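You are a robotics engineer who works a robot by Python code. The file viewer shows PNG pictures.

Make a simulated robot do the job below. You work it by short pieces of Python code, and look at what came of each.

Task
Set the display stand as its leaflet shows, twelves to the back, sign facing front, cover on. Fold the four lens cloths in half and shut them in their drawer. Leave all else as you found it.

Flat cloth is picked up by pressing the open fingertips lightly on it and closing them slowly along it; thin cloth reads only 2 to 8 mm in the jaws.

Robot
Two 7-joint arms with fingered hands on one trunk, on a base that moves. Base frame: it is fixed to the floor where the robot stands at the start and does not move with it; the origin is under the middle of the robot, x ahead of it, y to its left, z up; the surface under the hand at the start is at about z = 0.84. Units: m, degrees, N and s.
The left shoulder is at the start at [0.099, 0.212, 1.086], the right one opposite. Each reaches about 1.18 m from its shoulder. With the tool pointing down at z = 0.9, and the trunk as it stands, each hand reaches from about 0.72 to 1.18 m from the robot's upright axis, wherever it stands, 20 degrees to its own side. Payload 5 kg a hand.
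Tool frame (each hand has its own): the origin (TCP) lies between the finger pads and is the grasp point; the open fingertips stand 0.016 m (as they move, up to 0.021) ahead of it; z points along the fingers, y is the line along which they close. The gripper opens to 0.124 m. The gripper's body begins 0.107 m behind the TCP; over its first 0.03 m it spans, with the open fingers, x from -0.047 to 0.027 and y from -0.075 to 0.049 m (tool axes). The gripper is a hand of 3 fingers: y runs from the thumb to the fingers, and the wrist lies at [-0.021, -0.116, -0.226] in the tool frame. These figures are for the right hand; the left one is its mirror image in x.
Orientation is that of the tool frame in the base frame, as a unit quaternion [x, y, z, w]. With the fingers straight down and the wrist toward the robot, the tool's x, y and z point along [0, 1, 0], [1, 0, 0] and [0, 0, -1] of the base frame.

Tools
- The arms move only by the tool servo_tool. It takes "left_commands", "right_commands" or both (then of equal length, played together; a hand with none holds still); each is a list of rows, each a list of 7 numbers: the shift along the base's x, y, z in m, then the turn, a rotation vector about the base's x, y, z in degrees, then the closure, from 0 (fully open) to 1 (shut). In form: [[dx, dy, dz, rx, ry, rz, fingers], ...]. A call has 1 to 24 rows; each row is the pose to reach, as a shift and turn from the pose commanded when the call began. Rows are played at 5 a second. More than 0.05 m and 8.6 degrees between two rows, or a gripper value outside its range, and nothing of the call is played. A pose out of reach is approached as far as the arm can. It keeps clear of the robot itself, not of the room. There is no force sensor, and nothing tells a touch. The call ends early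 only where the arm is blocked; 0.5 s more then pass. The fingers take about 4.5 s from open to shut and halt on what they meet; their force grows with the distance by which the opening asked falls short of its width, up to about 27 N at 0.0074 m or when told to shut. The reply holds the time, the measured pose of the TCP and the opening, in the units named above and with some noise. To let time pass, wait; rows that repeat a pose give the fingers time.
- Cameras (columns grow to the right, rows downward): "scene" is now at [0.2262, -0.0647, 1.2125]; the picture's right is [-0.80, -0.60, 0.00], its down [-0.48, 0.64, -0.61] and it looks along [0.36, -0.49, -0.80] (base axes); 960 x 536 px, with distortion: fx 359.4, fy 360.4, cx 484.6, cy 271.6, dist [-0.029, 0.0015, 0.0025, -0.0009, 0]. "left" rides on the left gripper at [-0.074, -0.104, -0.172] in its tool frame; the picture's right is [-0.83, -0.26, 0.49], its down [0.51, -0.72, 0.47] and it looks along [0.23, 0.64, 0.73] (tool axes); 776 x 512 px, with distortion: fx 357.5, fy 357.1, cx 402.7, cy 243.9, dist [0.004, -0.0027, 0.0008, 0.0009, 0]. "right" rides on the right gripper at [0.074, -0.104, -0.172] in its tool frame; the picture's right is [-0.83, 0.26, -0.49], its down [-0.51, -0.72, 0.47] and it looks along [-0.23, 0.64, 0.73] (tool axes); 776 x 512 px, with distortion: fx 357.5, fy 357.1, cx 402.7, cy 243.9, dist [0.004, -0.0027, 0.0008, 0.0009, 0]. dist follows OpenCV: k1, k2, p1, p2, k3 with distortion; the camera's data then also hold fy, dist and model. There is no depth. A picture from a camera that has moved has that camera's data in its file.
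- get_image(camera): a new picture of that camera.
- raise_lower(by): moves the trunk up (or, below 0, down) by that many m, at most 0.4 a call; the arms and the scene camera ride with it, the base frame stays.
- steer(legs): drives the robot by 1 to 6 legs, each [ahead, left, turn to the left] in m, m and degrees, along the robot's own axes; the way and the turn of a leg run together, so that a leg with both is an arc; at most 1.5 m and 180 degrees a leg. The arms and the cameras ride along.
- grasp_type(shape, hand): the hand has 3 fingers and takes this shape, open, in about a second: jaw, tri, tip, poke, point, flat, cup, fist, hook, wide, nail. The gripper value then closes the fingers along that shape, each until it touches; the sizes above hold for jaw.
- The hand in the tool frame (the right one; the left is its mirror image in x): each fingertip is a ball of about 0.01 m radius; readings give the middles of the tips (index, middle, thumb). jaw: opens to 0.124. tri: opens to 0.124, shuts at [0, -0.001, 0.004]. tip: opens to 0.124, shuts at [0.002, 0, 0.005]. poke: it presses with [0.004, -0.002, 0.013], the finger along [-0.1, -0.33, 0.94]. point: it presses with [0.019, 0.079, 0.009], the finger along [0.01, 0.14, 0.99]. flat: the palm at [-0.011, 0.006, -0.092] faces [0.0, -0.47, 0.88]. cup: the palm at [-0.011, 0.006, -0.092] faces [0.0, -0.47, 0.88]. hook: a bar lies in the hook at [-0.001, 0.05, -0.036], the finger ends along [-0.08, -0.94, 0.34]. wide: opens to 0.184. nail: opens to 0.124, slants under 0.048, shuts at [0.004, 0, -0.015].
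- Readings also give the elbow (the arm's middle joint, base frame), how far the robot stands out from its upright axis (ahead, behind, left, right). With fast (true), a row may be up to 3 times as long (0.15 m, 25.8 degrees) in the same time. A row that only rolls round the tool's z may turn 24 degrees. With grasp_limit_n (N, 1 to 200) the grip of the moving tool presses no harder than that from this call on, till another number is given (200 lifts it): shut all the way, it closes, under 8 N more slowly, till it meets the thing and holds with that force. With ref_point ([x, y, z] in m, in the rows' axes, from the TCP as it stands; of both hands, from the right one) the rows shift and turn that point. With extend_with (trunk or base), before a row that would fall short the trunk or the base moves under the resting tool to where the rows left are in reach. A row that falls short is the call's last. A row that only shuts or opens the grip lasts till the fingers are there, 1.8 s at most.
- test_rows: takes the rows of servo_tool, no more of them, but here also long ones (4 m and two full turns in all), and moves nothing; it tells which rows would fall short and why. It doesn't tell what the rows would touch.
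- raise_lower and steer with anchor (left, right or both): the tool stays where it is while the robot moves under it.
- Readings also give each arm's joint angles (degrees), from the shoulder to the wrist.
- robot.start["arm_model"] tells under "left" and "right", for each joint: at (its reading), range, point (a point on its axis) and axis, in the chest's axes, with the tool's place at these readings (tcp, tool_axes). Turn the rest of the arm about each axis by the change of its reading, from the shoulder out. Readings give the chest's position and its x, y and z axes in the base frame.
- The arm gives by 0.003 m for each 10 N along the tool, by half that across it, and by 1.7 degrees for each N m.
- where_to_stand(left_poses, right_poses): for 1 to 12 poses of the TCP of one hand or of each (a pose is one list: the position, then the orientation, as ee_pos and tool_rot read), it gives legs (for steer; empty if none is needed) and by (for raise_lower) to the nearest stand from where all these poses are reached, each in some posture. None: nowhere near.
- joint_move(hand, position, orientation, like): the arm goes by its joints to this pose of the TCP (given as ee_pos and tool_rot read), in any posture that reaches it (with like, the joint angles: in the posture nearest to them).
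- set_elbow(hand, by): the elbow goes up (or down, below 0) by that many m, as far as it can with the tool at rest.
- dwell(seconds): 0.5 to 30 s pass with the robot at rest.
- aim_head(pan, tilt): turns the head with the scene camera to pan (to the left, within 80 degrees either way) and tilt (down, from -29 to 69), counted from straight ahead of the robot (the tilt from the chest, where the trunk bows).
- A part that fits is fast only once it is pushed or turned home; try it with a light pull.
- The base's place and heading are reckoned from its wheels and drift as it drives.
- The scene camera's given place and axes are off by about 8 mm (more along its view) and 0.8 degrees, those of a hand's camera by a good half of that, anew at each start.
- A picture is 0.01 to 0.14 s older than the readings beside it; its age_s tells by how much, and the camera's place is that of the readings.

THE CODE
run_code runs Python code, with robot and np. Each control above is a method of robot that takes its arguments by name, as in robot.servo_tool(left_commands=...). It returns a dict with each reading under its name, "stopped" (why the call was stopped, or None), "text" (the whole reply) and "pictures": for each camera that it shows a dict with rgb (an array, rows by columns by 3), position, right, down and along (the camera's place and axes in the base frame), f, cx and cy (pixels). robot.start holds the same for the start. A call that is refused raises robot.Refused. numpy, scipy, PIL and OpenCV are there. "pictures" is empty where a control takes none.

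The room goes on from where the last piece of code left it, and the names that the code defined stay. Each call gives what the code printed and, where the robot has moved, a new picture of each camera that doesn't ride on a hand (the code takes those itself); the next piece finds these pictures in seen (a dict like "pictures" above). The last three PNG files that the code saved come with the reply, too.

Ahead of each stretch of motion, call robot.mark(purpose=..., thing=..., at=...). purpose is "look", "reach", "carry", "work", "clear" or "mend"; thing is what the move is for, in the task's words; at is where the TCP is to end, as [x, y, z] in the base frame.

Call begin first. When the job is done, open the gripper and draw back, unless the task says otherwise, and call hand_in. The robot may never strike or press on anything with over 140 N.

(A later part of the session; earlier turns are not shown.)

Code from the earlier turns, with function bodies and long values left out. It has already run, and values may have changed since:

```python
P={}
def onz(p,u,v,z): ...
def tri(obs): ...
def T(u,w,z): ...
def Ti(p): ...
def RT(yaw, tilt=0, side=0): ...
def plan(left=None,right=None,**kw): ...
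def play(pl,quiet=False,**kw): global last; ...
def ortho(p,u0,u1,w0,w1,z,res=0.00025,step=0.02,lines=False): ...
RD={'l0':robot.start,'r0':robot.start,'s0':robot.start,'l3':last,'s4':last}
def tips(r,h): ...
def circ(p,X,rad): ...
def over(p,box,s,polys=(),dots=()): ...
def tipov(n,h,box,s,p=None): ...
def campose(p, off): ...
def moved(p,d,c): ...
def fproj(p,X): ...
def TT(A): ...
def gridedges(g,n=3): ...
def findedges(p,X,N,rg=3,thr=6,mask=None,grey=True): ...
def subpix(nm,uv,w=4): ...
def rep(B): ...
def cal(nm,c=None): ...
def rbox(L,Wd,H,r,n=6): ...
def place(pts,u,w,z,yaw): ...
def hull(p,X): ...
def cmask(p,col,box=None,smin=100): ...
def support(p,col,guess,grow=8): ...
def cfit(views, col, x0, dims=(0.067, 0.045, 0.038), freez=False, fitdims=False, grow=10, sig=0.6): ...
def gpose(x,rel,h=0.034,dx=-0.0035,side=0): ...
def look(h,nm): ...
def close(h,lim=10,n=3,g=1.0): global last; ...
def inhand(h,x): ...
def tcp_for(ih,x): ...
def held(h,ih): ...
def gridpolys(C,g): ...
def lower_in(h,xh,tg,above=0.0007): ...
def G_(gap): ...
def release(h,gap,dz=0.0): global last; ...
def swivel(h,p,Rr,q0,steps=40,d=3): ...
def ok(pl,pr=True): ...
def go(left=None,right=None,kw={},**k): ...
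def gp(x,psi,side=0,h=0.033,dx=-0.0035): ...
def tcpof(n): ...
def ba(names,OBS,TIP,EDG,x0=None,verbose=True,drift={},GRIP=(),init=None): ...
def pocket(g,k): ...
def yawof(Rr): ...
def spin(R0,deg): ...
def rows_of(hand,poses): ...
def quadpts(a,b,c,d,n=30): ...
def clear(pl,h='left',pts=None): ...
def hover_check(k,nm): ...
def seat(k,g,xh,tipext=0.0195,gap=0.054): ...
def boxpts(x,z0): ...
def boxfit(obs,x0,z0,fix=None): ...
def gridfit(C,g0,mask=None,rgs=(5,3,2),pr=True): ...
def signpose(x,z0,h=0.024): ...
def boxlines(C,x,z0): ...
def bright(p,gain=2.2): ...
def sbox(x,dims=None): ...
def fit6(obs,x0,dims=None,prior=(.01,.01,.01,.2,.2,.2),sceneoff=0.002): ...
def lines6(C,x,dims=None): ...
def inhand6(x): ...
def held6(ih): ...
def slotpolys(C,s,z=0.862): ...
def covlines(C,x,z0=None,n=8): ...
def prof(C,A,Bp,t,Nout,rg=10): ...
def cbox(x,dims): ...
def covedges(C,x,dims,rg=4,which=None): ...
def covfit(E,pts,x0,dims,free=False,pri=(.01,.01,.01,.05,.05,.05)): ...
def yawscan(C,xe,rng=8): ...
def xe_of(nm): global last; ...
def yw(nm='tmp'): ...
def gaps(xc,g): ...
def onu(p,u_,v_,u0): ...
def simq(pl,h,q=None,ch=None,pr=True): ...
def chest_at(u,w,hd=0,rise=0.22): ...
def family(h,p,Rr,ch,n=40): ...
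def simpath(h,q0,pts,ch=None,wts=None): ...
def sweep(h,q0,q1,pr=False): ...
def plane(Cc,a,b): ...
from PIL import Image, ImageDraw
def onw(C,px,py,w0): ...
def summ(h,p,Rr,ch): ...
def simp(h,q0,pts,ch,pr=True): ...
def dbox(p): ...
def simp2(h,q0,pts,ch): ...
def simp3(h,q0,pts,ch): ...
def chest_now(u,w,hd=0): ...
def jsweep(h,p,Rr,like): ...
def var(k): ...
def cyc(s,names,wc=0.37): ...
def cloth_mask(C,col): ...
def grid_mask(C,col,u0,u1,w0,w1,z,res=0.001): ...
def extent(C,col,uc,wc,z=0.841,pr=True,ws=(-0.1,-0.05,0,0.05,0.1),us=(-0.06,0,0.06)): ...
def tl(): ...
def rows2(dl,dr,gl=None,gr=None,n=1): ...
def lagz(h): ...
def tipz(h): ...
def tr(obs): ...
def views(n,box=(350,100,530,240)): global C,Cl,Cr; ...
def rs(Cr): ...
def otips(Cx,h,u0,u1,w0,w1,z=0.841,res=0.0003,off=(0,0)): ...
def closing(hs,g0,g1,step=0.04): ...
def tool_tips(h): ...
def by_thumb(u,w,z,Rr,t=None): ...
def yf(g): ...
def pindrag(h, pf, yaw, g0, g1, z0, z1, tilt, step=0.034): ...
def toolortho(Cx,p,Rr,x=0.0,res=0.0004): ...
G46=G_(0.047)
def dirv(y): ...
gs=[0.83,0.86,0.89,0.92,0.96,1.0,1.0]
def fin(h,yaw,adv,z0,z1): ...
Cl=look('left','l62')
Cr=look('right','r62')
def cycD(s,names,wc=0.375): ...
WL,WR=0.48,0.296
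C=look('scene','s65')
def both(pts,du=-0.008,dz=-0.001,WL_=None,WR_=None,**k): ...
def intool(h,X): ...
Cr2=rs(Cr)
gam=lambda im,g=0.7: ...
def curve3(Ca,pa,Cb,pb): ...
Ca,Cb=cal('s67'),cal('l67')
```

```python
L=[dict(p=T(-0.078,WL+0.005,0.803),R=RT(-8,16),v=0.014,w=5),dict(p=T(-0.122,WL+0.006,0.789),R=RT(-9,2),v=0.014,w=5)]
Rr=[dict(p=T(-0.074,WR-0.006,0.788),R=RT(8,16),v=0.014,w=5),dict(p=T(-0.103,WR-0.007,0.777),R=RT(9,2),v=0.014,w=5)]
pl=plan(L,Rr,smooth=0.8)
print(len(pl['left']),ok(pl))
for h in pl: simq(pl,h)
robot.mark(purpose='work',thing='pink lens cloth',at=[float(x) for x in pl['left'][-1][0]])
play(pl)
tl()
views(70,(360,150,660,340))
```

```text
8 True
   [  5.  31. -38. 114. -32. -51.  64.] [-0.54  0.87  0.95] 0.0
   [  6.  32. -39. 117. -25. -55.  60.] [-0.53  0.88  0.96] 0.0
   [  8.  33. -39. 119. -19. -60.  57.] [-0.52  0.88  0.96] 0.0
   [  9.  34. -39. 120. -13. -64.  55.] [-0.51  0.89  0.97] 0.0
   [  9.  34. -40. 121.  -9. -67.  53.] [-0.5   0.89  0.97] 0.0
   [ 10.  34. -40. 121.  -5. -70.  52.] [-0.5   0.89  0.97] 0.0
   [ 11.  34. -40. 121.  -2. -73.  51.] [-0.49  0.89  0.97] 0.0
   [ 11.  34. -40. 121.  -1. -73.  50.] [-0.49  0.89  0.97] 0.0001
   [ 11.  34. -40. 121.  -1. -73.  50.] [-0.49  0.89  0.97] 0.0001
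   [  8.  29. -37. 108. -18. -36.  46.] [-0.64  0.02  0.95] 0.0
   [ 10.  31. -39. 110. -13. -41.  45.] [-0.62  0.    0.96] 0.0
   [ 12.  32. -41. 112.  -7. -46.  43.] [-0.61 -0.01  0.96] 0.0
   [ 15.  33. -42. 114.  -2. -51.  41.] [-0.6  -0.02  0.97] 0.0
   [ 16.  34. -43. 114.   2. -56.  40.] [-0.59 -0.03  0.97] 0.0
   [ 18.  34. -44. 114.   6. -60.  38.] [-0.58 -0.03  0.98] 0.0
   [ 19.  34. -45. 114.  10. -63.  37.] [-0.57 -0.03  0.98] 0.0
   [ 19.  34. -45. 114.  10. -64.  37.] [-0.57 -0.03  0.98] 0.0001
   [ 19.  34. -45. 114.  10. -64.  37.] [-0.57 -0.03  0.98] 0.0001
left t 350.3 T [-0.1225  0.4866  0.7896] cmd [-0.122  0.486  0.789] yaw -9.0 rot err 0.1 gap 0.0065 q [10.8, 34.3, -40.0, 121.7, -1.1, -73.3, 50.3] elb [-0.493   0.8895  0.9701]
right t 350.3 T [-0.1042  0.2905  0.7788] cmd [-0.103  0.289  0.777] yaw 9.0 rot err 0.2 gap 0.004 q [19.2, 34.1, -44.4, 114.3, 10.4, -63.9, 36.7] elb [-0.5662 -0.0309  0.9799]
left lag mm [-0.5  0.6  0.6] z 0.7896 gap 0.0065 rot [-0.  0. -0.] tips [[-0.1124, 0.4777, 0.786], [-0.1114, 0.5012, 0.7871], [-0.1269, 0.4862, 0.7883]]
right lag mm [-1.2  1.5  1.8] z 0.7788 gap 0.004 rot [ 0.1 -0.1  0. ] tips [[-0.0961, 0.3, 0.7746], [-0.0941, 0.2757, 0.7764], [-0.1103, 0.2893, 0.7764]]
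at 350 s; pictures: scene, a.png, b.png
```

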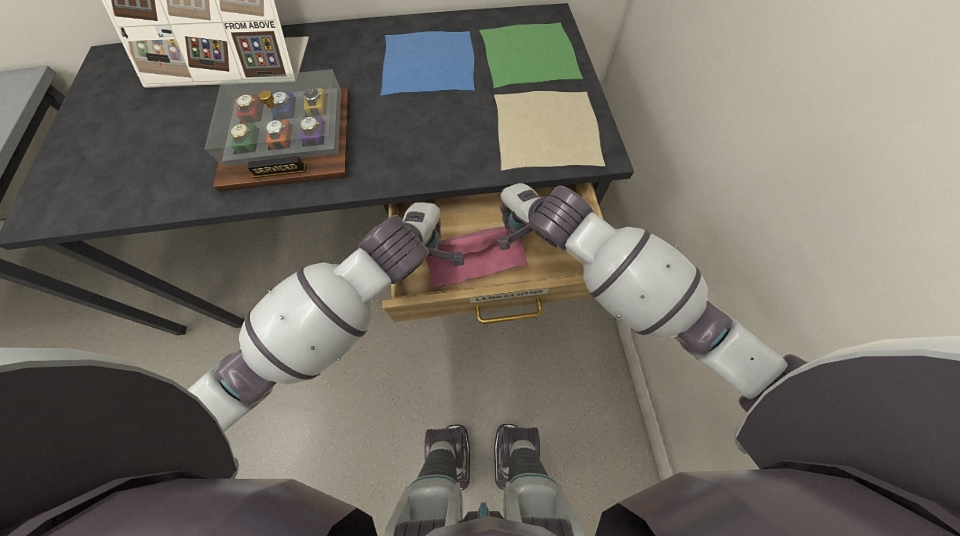

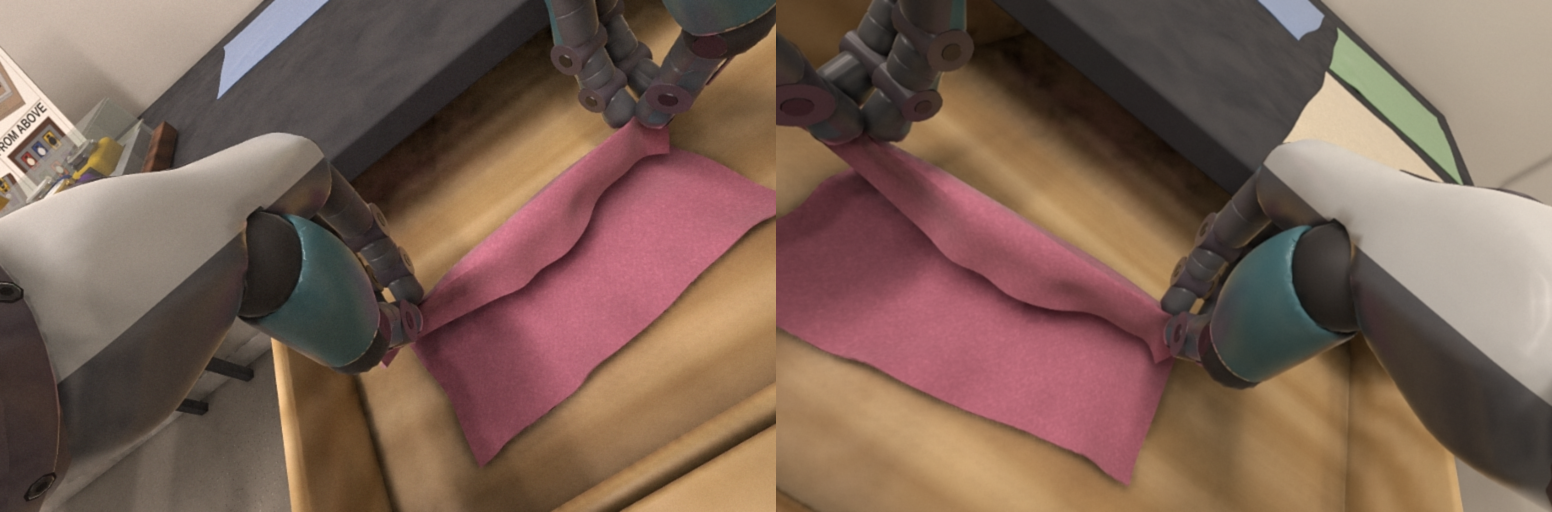

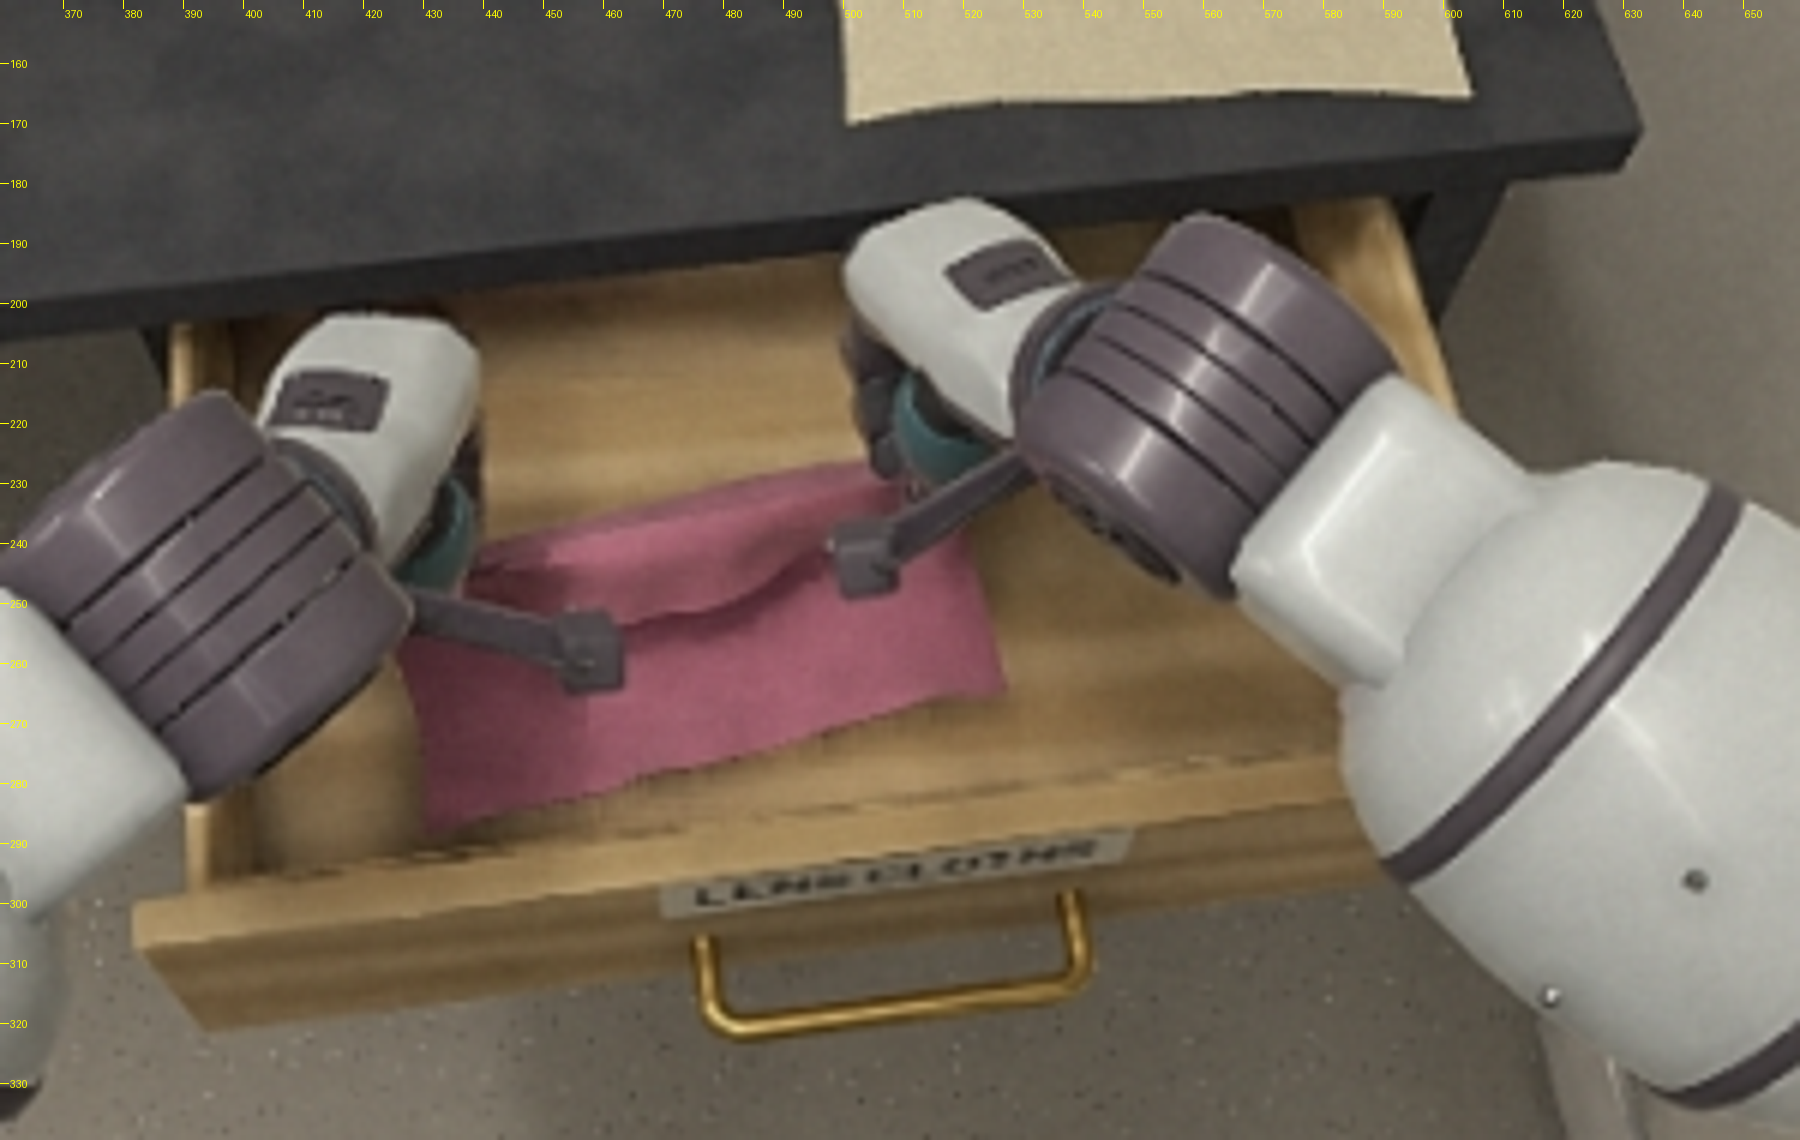

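```python
Cr2=rs(Cr)
for nm,obs in dict(BL=[(C,430.5,288),(Cl,482,467)],BR=[(C,527.3,264.5),(Cr2,1130-776,486)],lipR=[(Cl,668,153),(Cr2,1155-776,364)]).items():
    X,e=tri(obs); print(nm,Ti(X),e)
print('edge');curve3(C,[(445,252.5),(452,253.5),(465,253.8),(475,251.8),(483,249.5),(490,245),(495,241.5)],Cl,[(415,338),(460,317),(500,300),(525,287),(545,267),(570,252),(588,225),(597,200),(620,178),(642,155)])
print('back');curve3(C,[(445,239.5),(455,237.5),(465,235),(475,231.5),(485,228.5),(495,227)],Cl,[(425,297),(445,270),(480,243),(520,210),(560,180),(600,147),(630,122)])
for x,y in [(445,239.5),(465,235),(485,228.5),(500,226.5)]: print([Ti(onz(C,x,y,z))[:2] for z in (0.725,0.74,0.76)])
gam(over(Cl,(360,100,776,480),3)).save('a.png'); gam(over(Cr,(0,100,430,500),3)).save('b.png')
```

```text
BL [-0.196   0.5058  0.7146] [[0.3, 0.2], [-1.4, -0.5]]
BR [-0.1718  0.2673  0.722 ] [[0.2, -0.2], [-1.2, 0.3]]
lipR [-0.1081  0.288   0.7331] [[-0.4, -0.2], [-0.1, 0.4]]
edge
(445, 252.5) -> [468. 314.] [-0.0943  0.4633  0.6906] 0.0
(452, 253.5) -> [486. 306.] [-0.1209  0.4451  0.7321] 0.0
(465, 253.8) -> [531. 281.] [-0.1458  0.4148  0.7705] 0.0
(475, 251.8) -> [560. 258.] [-0.1347  0.3903  0.752 ] 0.0
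(483, 249.5) -> [561. 257.] [-0.0562  0.359   0.6045] 0.0
(490, 245) -> [592. 215.] [-0.1109  0.35    0.7307] 0.0
(495, 241.5) -> [532. 280.] [-2.5513  0.8882  5.3214] 0.0
back
(445, 239.5) -> [441. 275.] [-0.0913  0.4571  0.7521] 0.0
(455, 237.5) -> [468. 253.] [-0.0894  0.4326  0.7521] 0.1
(465, 235) -> [494. 232.] [-0.0791  0.4075  0.7398] 0.1
(475, 231.5) -> [516. 213.] [-0.0569  0.3801  0.7121] 0.1
(485, 228.5) -> [537. 197.] [-0.0361  0.3508  0.6851] 0.1
(495, 227) -> [561. 179.] [-0.0341  0.3234  0.6827] 0.0
[array([-0.076 ,  0.4581]), array([-0.0845,  0.4575]), array([-0.0958,  0.4568])]
[array([-0.0707,  0.4071]), array([-0.0792,  0.4075]), array([-0.0906,  0.4081])]
[array([-0.0594,  0.3546]), array([-0.0682,  0.356 ]), array([-0.0799,  0.358 ])]
[array([-0.0592,  0.316 ]), array([-0.068 ,  0.3182]), array([-0.0797,  0.3211])]
at 350 s; pictures: a.png, b.png
```

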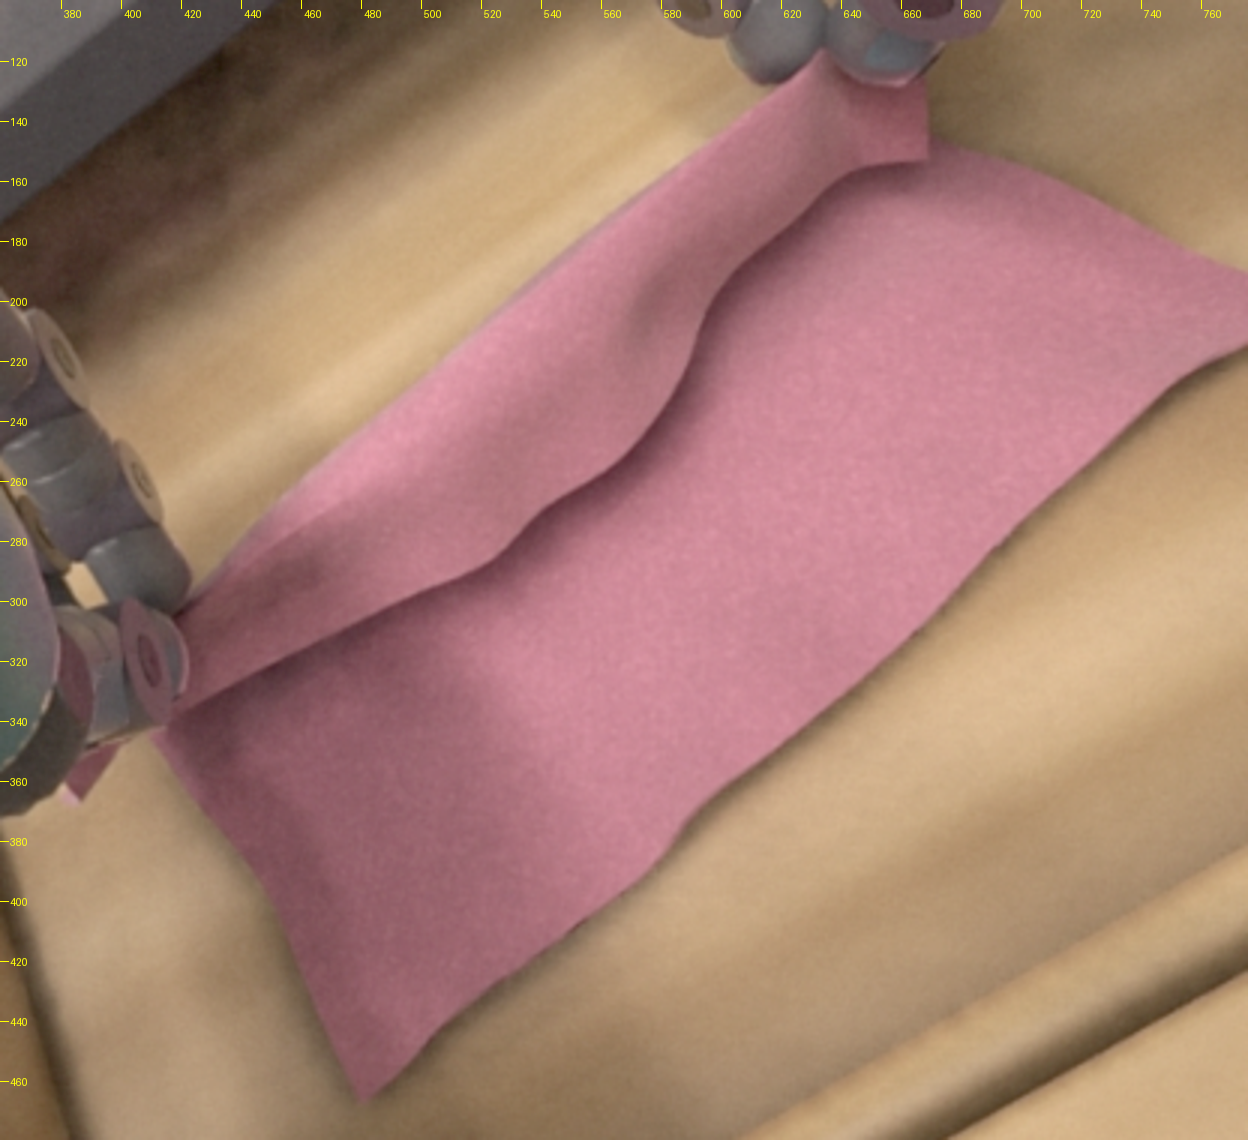

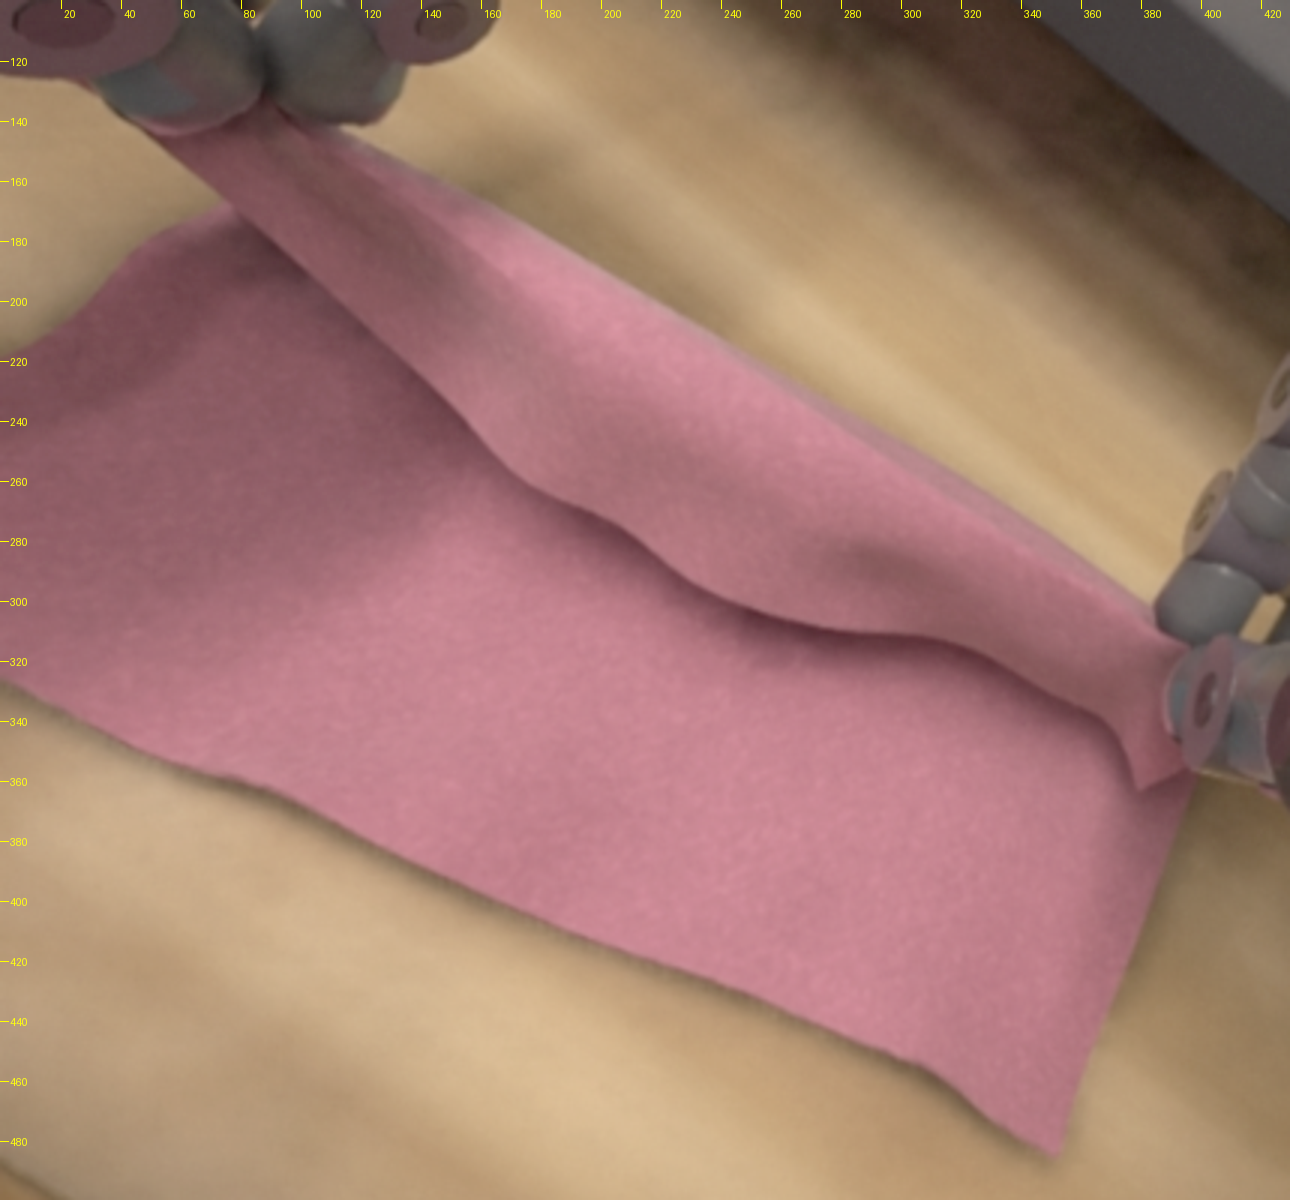

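```python
L=[dict(p=T(-0.172,0.486,0.786),R=RT(-9,0),v=0.016),dict(p=T(-0.174,0.485,0.772),v=0.01),dict(p=T(-0.162,0.483,0.742),v=0.01)]
Rr=[dict(p=T(-0.160,0.287,0.779),R=RT(9,0),v=0.018),dict(p=T(-0.162,0.287,0.767),v=0.0087),dict(p=T(-0.138,0.291,0.741),v=0.011)]
pl=plan(L,Rr,smooth=0.6)
print(len(pl['left']),ok(pl))
for h in pl: simq(pl,h)
robot.mark(purpose='work',thing='pink lens cloth',at=[float(x) for x in pl['left'][-1][0]])
play(pl)
tl()
views(71,(360,150,660,340))
```

```text
10 True
   [ 10.  34. -40. 122.  -1. -74.  50.] [-0.5   0.89  0.97] 0.0001
   [  9.  34. -40. 123.  -2. -74.  51.] [-0.5   0.89  0.97] 0.0002
   [  8.  35. -41. 124.  -2. -75.  51.] [-0.51  0.89  0.97] 0.0002
   [  7.  35. -41. 125.  -3. -76.  52.] [-0.52  0.9   0.97] 0.0002
   [  7.  35. -41. 125.  -4. -75.  52.] [-0.52  0.9   0.97] 0.0001
   [  6.  35. -42. 124.  -4. -74.  52.] [-0.52  0.9   0.97] 0.0002
   [  7.  34. -42. 123.  -4. -73.  52.] [-0.52  0.89  0.97] 0.0002
   [  7.  34. -42. 121.  -5. -72.  52.] [-0.52  0.89  0.97] 0.0002
   [  7.  34. -42. 120.  -5. -71.  52.] [-0.52  0.89  0.96] 0.0002
   [  7.  34. -42. 120.  -5. -71.  52.] [-0.52  0.89  0.96] 0.0
   [  7.  34. -42. 120.  -5. -71.  52.] [-0.52  0.89  0.96] 0.0
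   [ 19.  34. -44. 115.  10. -64.  37.] [-0.57 -0.03  0.98] 0.0
   [ 18.  35. -44. 116.  10. -65.  37.] [-0.58 -0.04  0.98] 0.0002
   [ 16.  36. -44. 118.  10. -66.  38.] [-0.59 -0.04  0.98] 0.0002
   [ 15.  37. -44. 120.   9. -66.  38.] [-0.6  -0.05  0.99] 0.0002
   [ 14.  37. -45. 120.   9. -66.  39.] [-0.6  -0.05  0.99] 0.0001
   [ 14.  37. -45. 119.   8. -65.  39.] [-0.6  -0.04  0.98] 0.0001
   [ 15.  36. -45. 117.   8. -64.  38.] [-0.6  -0.04  0.98] 0.0002
   [ 15.  36. -45. 116.   8. -63.  38.] [-0.6  -0.04  0.98] 0.0002
   [ 16.  35. -45. 114.   8. -63.  38.] [-0.59 -0.03  0.98] 0.0002
   [ 16.  35. -45. 114.   8. -62.  38.] [-0.59 -0.03  0.98] 0.0001
   [ 16.  35. -45. 114.   8. -62.  38.] [-0.59 -0.03  0.98] 0.0001
left t 352.8 T [-0.1623  0.4837  0.7431] cmd [-0.162  0.483  0.742] yaw -9.1 rot err 0.3 gap 0.0065 q [6.7, 33.6, -41.9, 119.9, -5.0, -70.7, 52.2] elb [-0.5232  0.8887  0.9642]
right t 352.8 T [-0.1382  0.2914  0.7424] cmd [-0.138  0.291  0.741] yaw 9.1 rot err 0.3 gap 0.004 q [15.4, 34.4, -44.9, 113.8, 7.9, -62.4, 37.1] elb [-0.5933 -0.0277  0.974 ]
left lag mm [-0.3  0.7  1.1] z 0.7431 gap 0.0065 rot [ 0.  -0.3 -0.1] tips [[-0.1524, 0.4749, 0.7391], [-0.1514, 0.4984, 0.7404], [-0.1669, 0.4833, 0.742]]
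right lag mm [-0.2  0.4  1.4] z 0.7424 gap 0.004 rot [-0.1 -0.2  0.1] tips [[-0.1303, 0.3009, 0.7378], [-0.1281, 0.2766, 0.7399], [-0.1456, 0.2901, 0.742]]
at 353 s; pictures: scene, a.png, b.png
```

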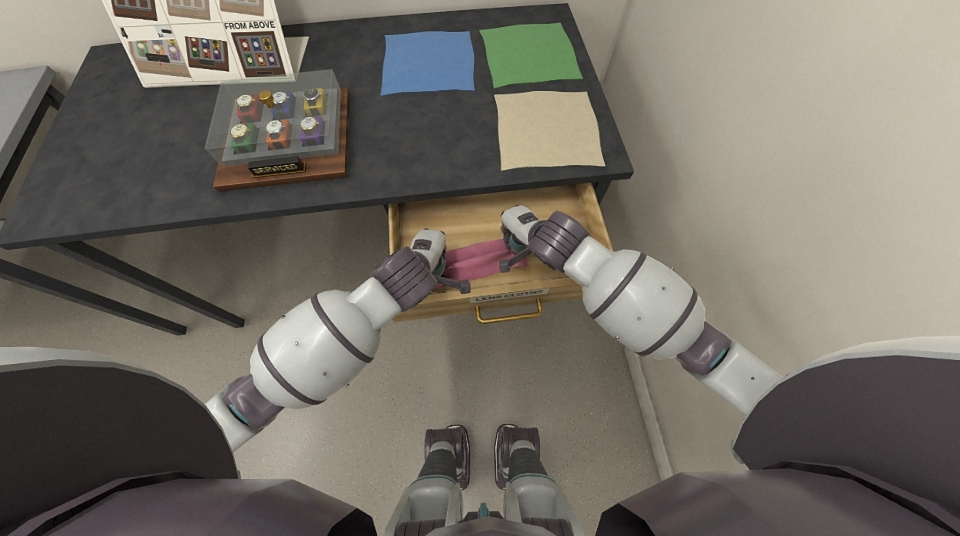

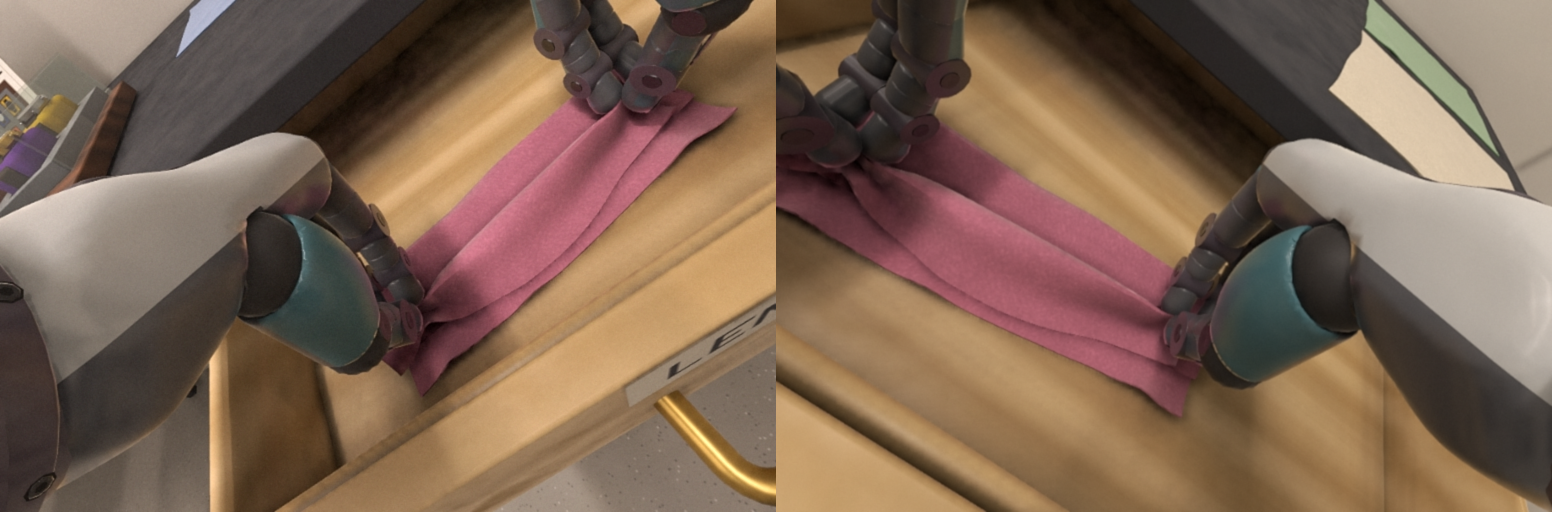

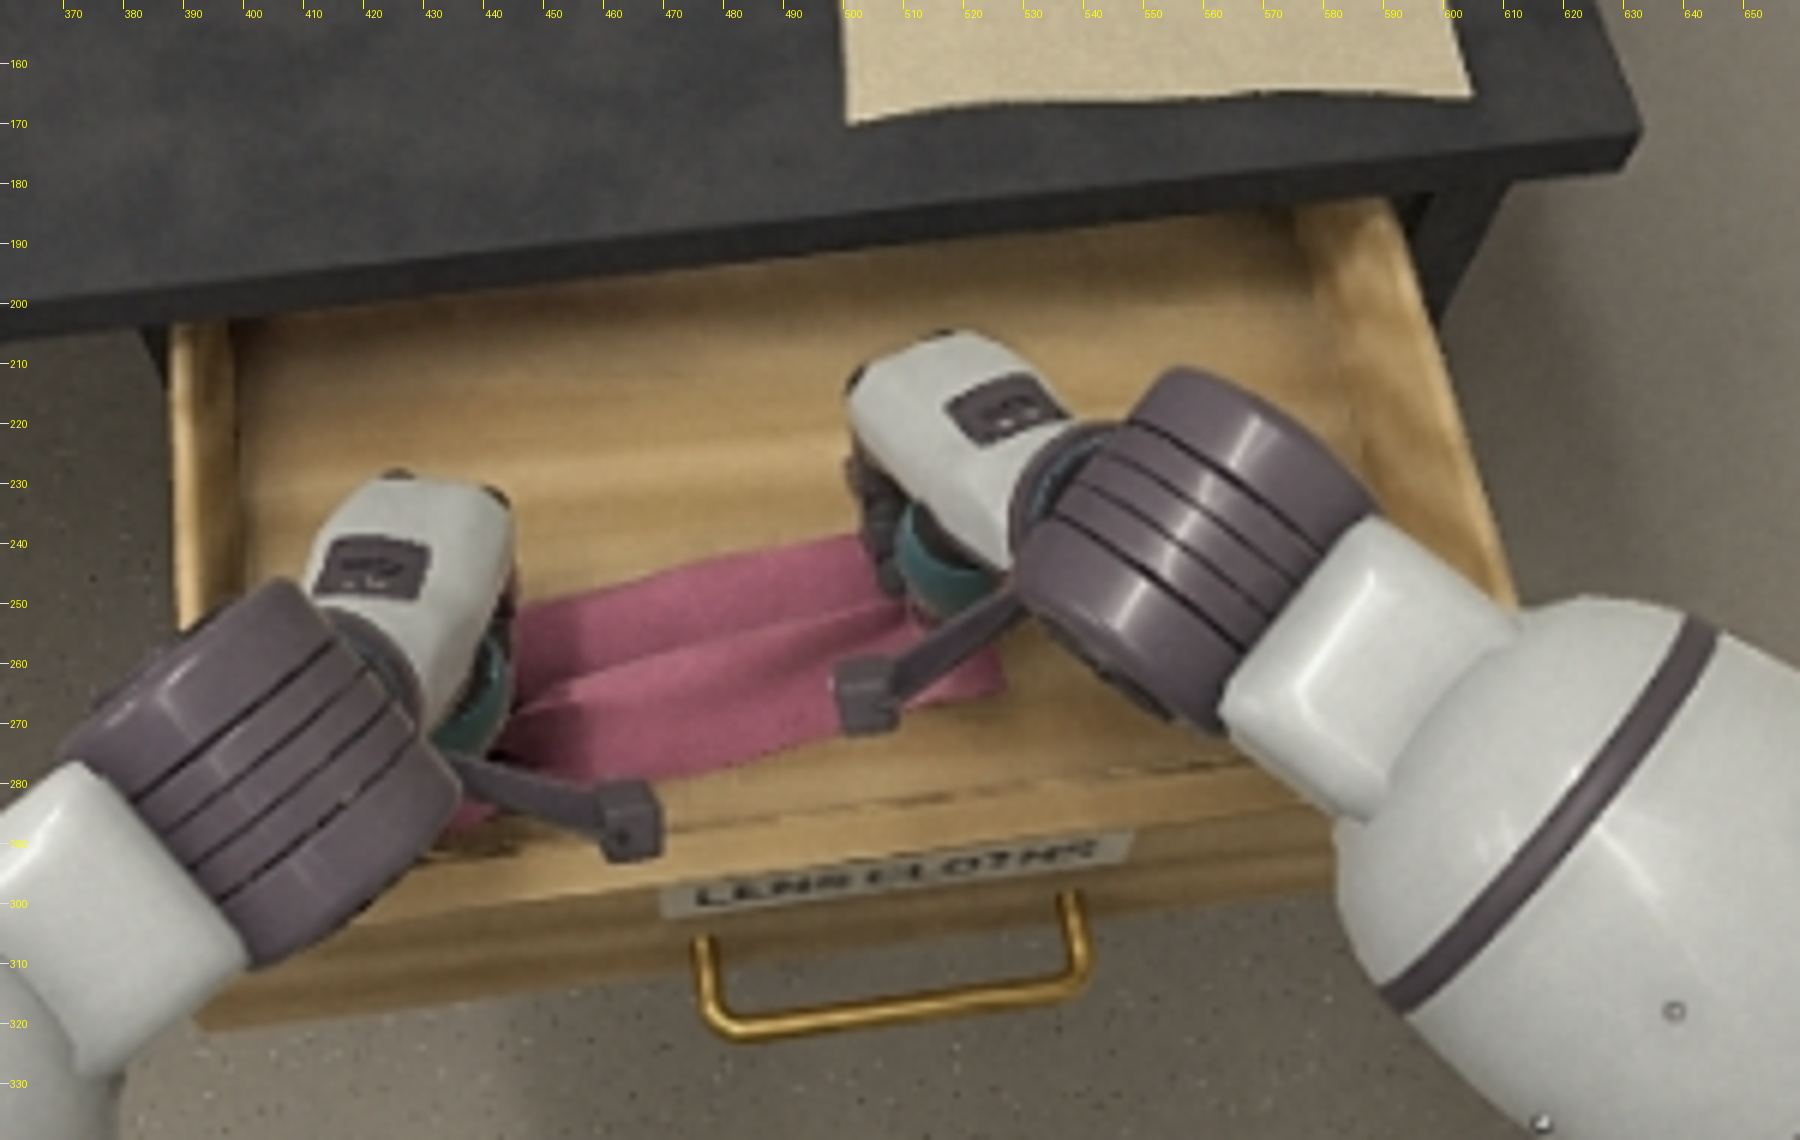

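```python
Cr2=rs(Cr)
a=ortho(Cl,-0.23,-0.04,0.24,0.54,0.721,res=0.0003,step=0.02); b=ortho(Cr2,-0.23,-0.04,0.24,0.54,0.721,res=0.0003,step=0.02)
im=Image.new('RGB',(a.width,a.height*2)); im.paste(a,(0,0)); im.paste(b,(0,a.height)); gam(im).save('c.png')
pl={'left':[(T(-0.162,0.483,z),RT(-9,0.5),1.0) for z in (0.737,0.733)],'right':[(T(-0.138,0.291,z),RT(9,0.5),1.0) for z in (0.7365,0.7325)]}
robot.mark(purpose='work',thing='pink lens cloth',at=[float(x) for x in pl['left'][-1][0]])
play(pl,quiet=True); tl()
```

```text
left lag mm [-0.1  1.   0.9] z 0.7339 gap 0.0065 rot [ 0.2 -0.1 -0.1] tips [[-0.1522, 0.4751, 0.73], [-0.1511, 0.4987, 0.7312], [-0.1666, 0.4836, 0.7328]]
right lag mm [-0.1  0.7  1.8] z 0.7343 gap 0.004 rot [-0.   0.3  0.1] tips [[-0.1302, 0.3012, 0.7297], [-0.128, 0.2769, 0.7318], [-0.1455, 0.2904, 0.7339]]
at 353 s; pictures: scene, c.png
```

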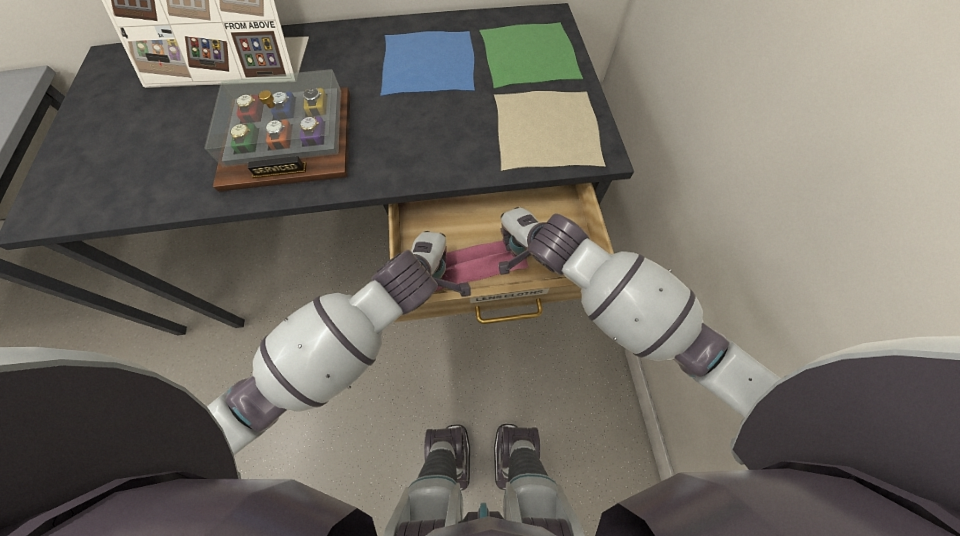

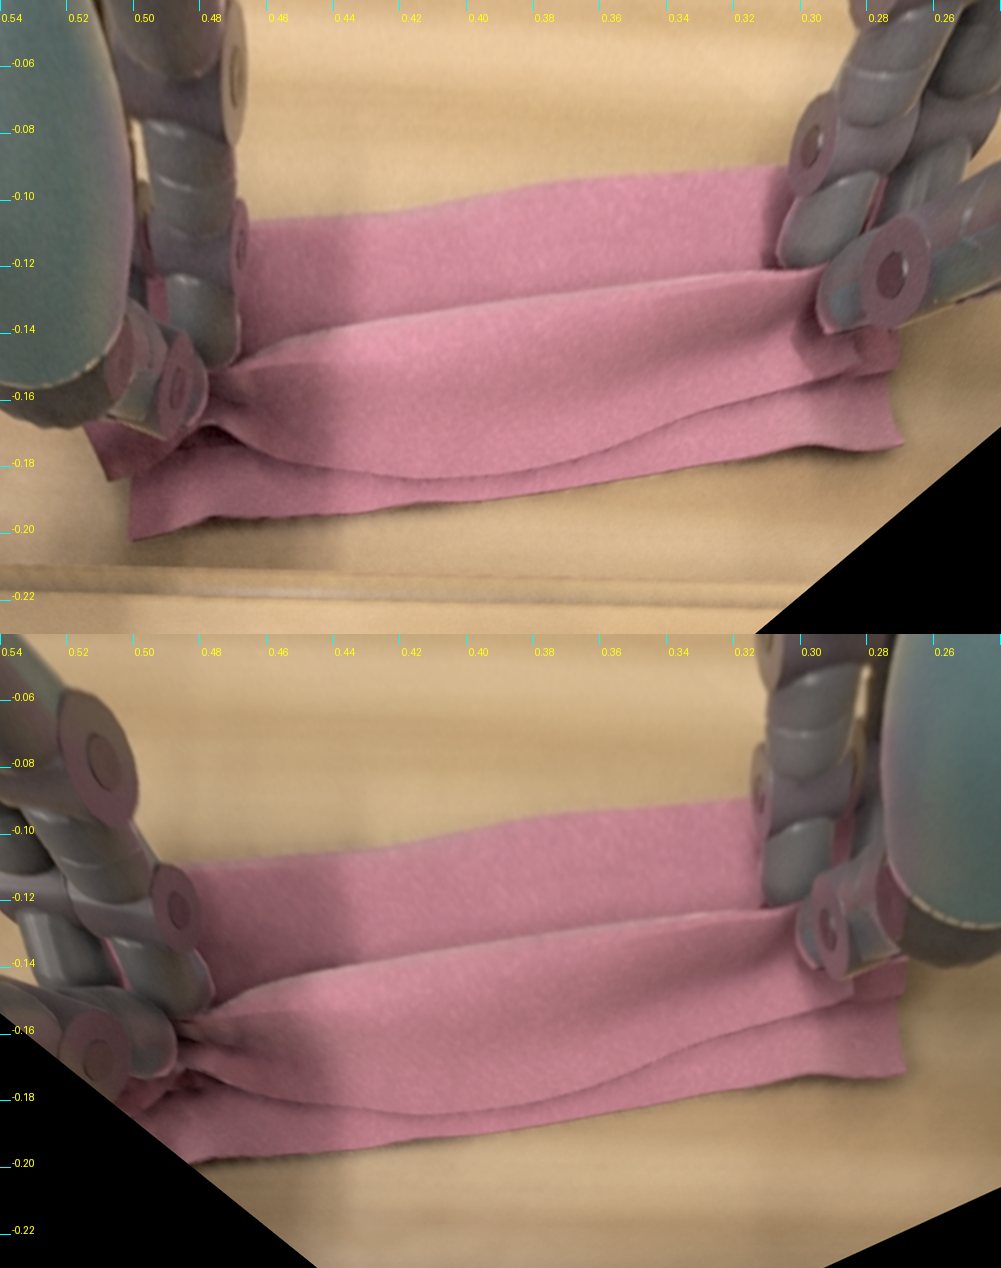

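```python
names=[k for k in P.keys()]
print(names[-150:])
print([(k,RD[k]['t']) for k in names if k in RD and k.startswith('l')][-45:])
```

```text
['l25', 'l26', 'l27', 'l28', 's7', 'l29', 'l30', 'l31', 'l32', 'l33', 'l34', 'l35', 'l36', 's8', 'l37', 's9', 'l38', 's10', 'l39', 's11', 'l40', 'l41', 's12', 'l42', 's13', 'tmp', 'l43', 's14', 'l44', 's15', 's16', 'l45', 's17', 'r1', 'r2', 'r3', 'r4', 's18', 's19', 'r19', 'r20', 's21', 's22', 'r22', 'r23', 'r24', 'r25', 'r26', 's26', 's27', 'r27', 's28', 'r28', 's29', 'r29', 's30', 'r30', 'r31', 'r32', 'r33', 's34', 'r34', 's35', 'r35', 's36', 'r37', 'r38', 'r39', 'r40', 's41', 'r41', 's42', 'r42', 's43', 'r43', 's44', 'r44', 's45', 'r45', 's46', 'l46', 'r46', 's47', 'l47', 'r47', 'r48', 'l48', 'r49', 'l49', 'r50', 'l50', 's51', 'l51', 'r51', 's52', 'l52', 'r52', 's53', 'l53', 'r53', 's54', 'l54', 'r54', 's55', 'l55', 'r55', 's56', 'l56', 'r56', 's57', 'l57', 'r57', 's58', 'l58', 'r58', 'l59', 'r59', 's59', 's60', 'l60', 'r60', 'l61', 'r61', 'l62', 'r62', 's63', 'l63', 'r63', 's64', 'l64', 'r64', 's65', 's66', 'l66', 'r66', 's67', 'l67', 'r67', 's68', 'l68', 'r68', 's69', 'l69', 'r69', 's70', 'l70', 'r70', 's71', 'l71', 'r71']
[('l26', 205.6), ('l27', 209.2), ('l28', 211.2), ('l29', 215.0), ('l30', 218.9), ('l31', 219.7), ('l32', 222.6), ('l33', 224.6), ('l34', 226.8), ('l35', 231.6), ('l36', 233.8), ('l37', 235.2), ('l38', 237.3), ('l39', 239.2), ('l40', 240.9), ('l41', 245.3), ('l42', 251.9), ('l43', 255.9), ('l44', 259.1), ('l45', 266.9), ('l46', 272.4), ('l47', 277.8), ('l48', 278.7), ('l49', 281.1), ('l50', 283.7), ('l51', 286.4), ('l52', 292.8), ('l53', 295.0), ('l54', 299.5), ('l55', 302.1), ('l56', 306.5), ('l57', 311.6), ('l58', 314.7), ('l59', 317.2), ('l60', 319.5), ('l61', 322.9), ('l62', 325.1), ('l63', 326.4),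 ('l64', 330.9), ('l66', 340.5), ('l67', 340.5), ('l68', 344.4), ('l69', 347.9), ('l70', 350.3), ('l71', 352.8)]
at 353 s; pictures: none, as the robot has not moved
```

```python
def sheet(ns,name,cols=2,sc=0.62):
    ims=[]
    for n in ns:
        row=Image.new('RGB',(776*2,512))
        for i,c in enumerate('lr'):
            k=c+str(n)
            if k in P: row.paste(Image.fromarray(P[k]['rgb']),(776*i,0))
        row=row.resize((int(1552*sc),int(512*sc))); ImageDraw.Draw(row).text((5,5),str(n)+' t=%s'%RD.get('l%d'%n,{}).get('t'),fill='yellow'); ims.append(row)
    w,h=ims[0].size; rows=(len(ims)+cols-1)//cols
    im=Image.new('RGB',(w*cols,h*rows))
    for i,x in enumerate(ims): im.paste(x,((i%cols)*w,(i//cols)*h))
    im.save(name+'.png')
sheet([46,47,48,49,50,51,52,53],'a'); sheet([54,55,56,57,58,59,60,61],'b'); sheet([62,63,64,66],'c')
```

```text
at 353 s; pictures: a.png, b.png, c.png
```

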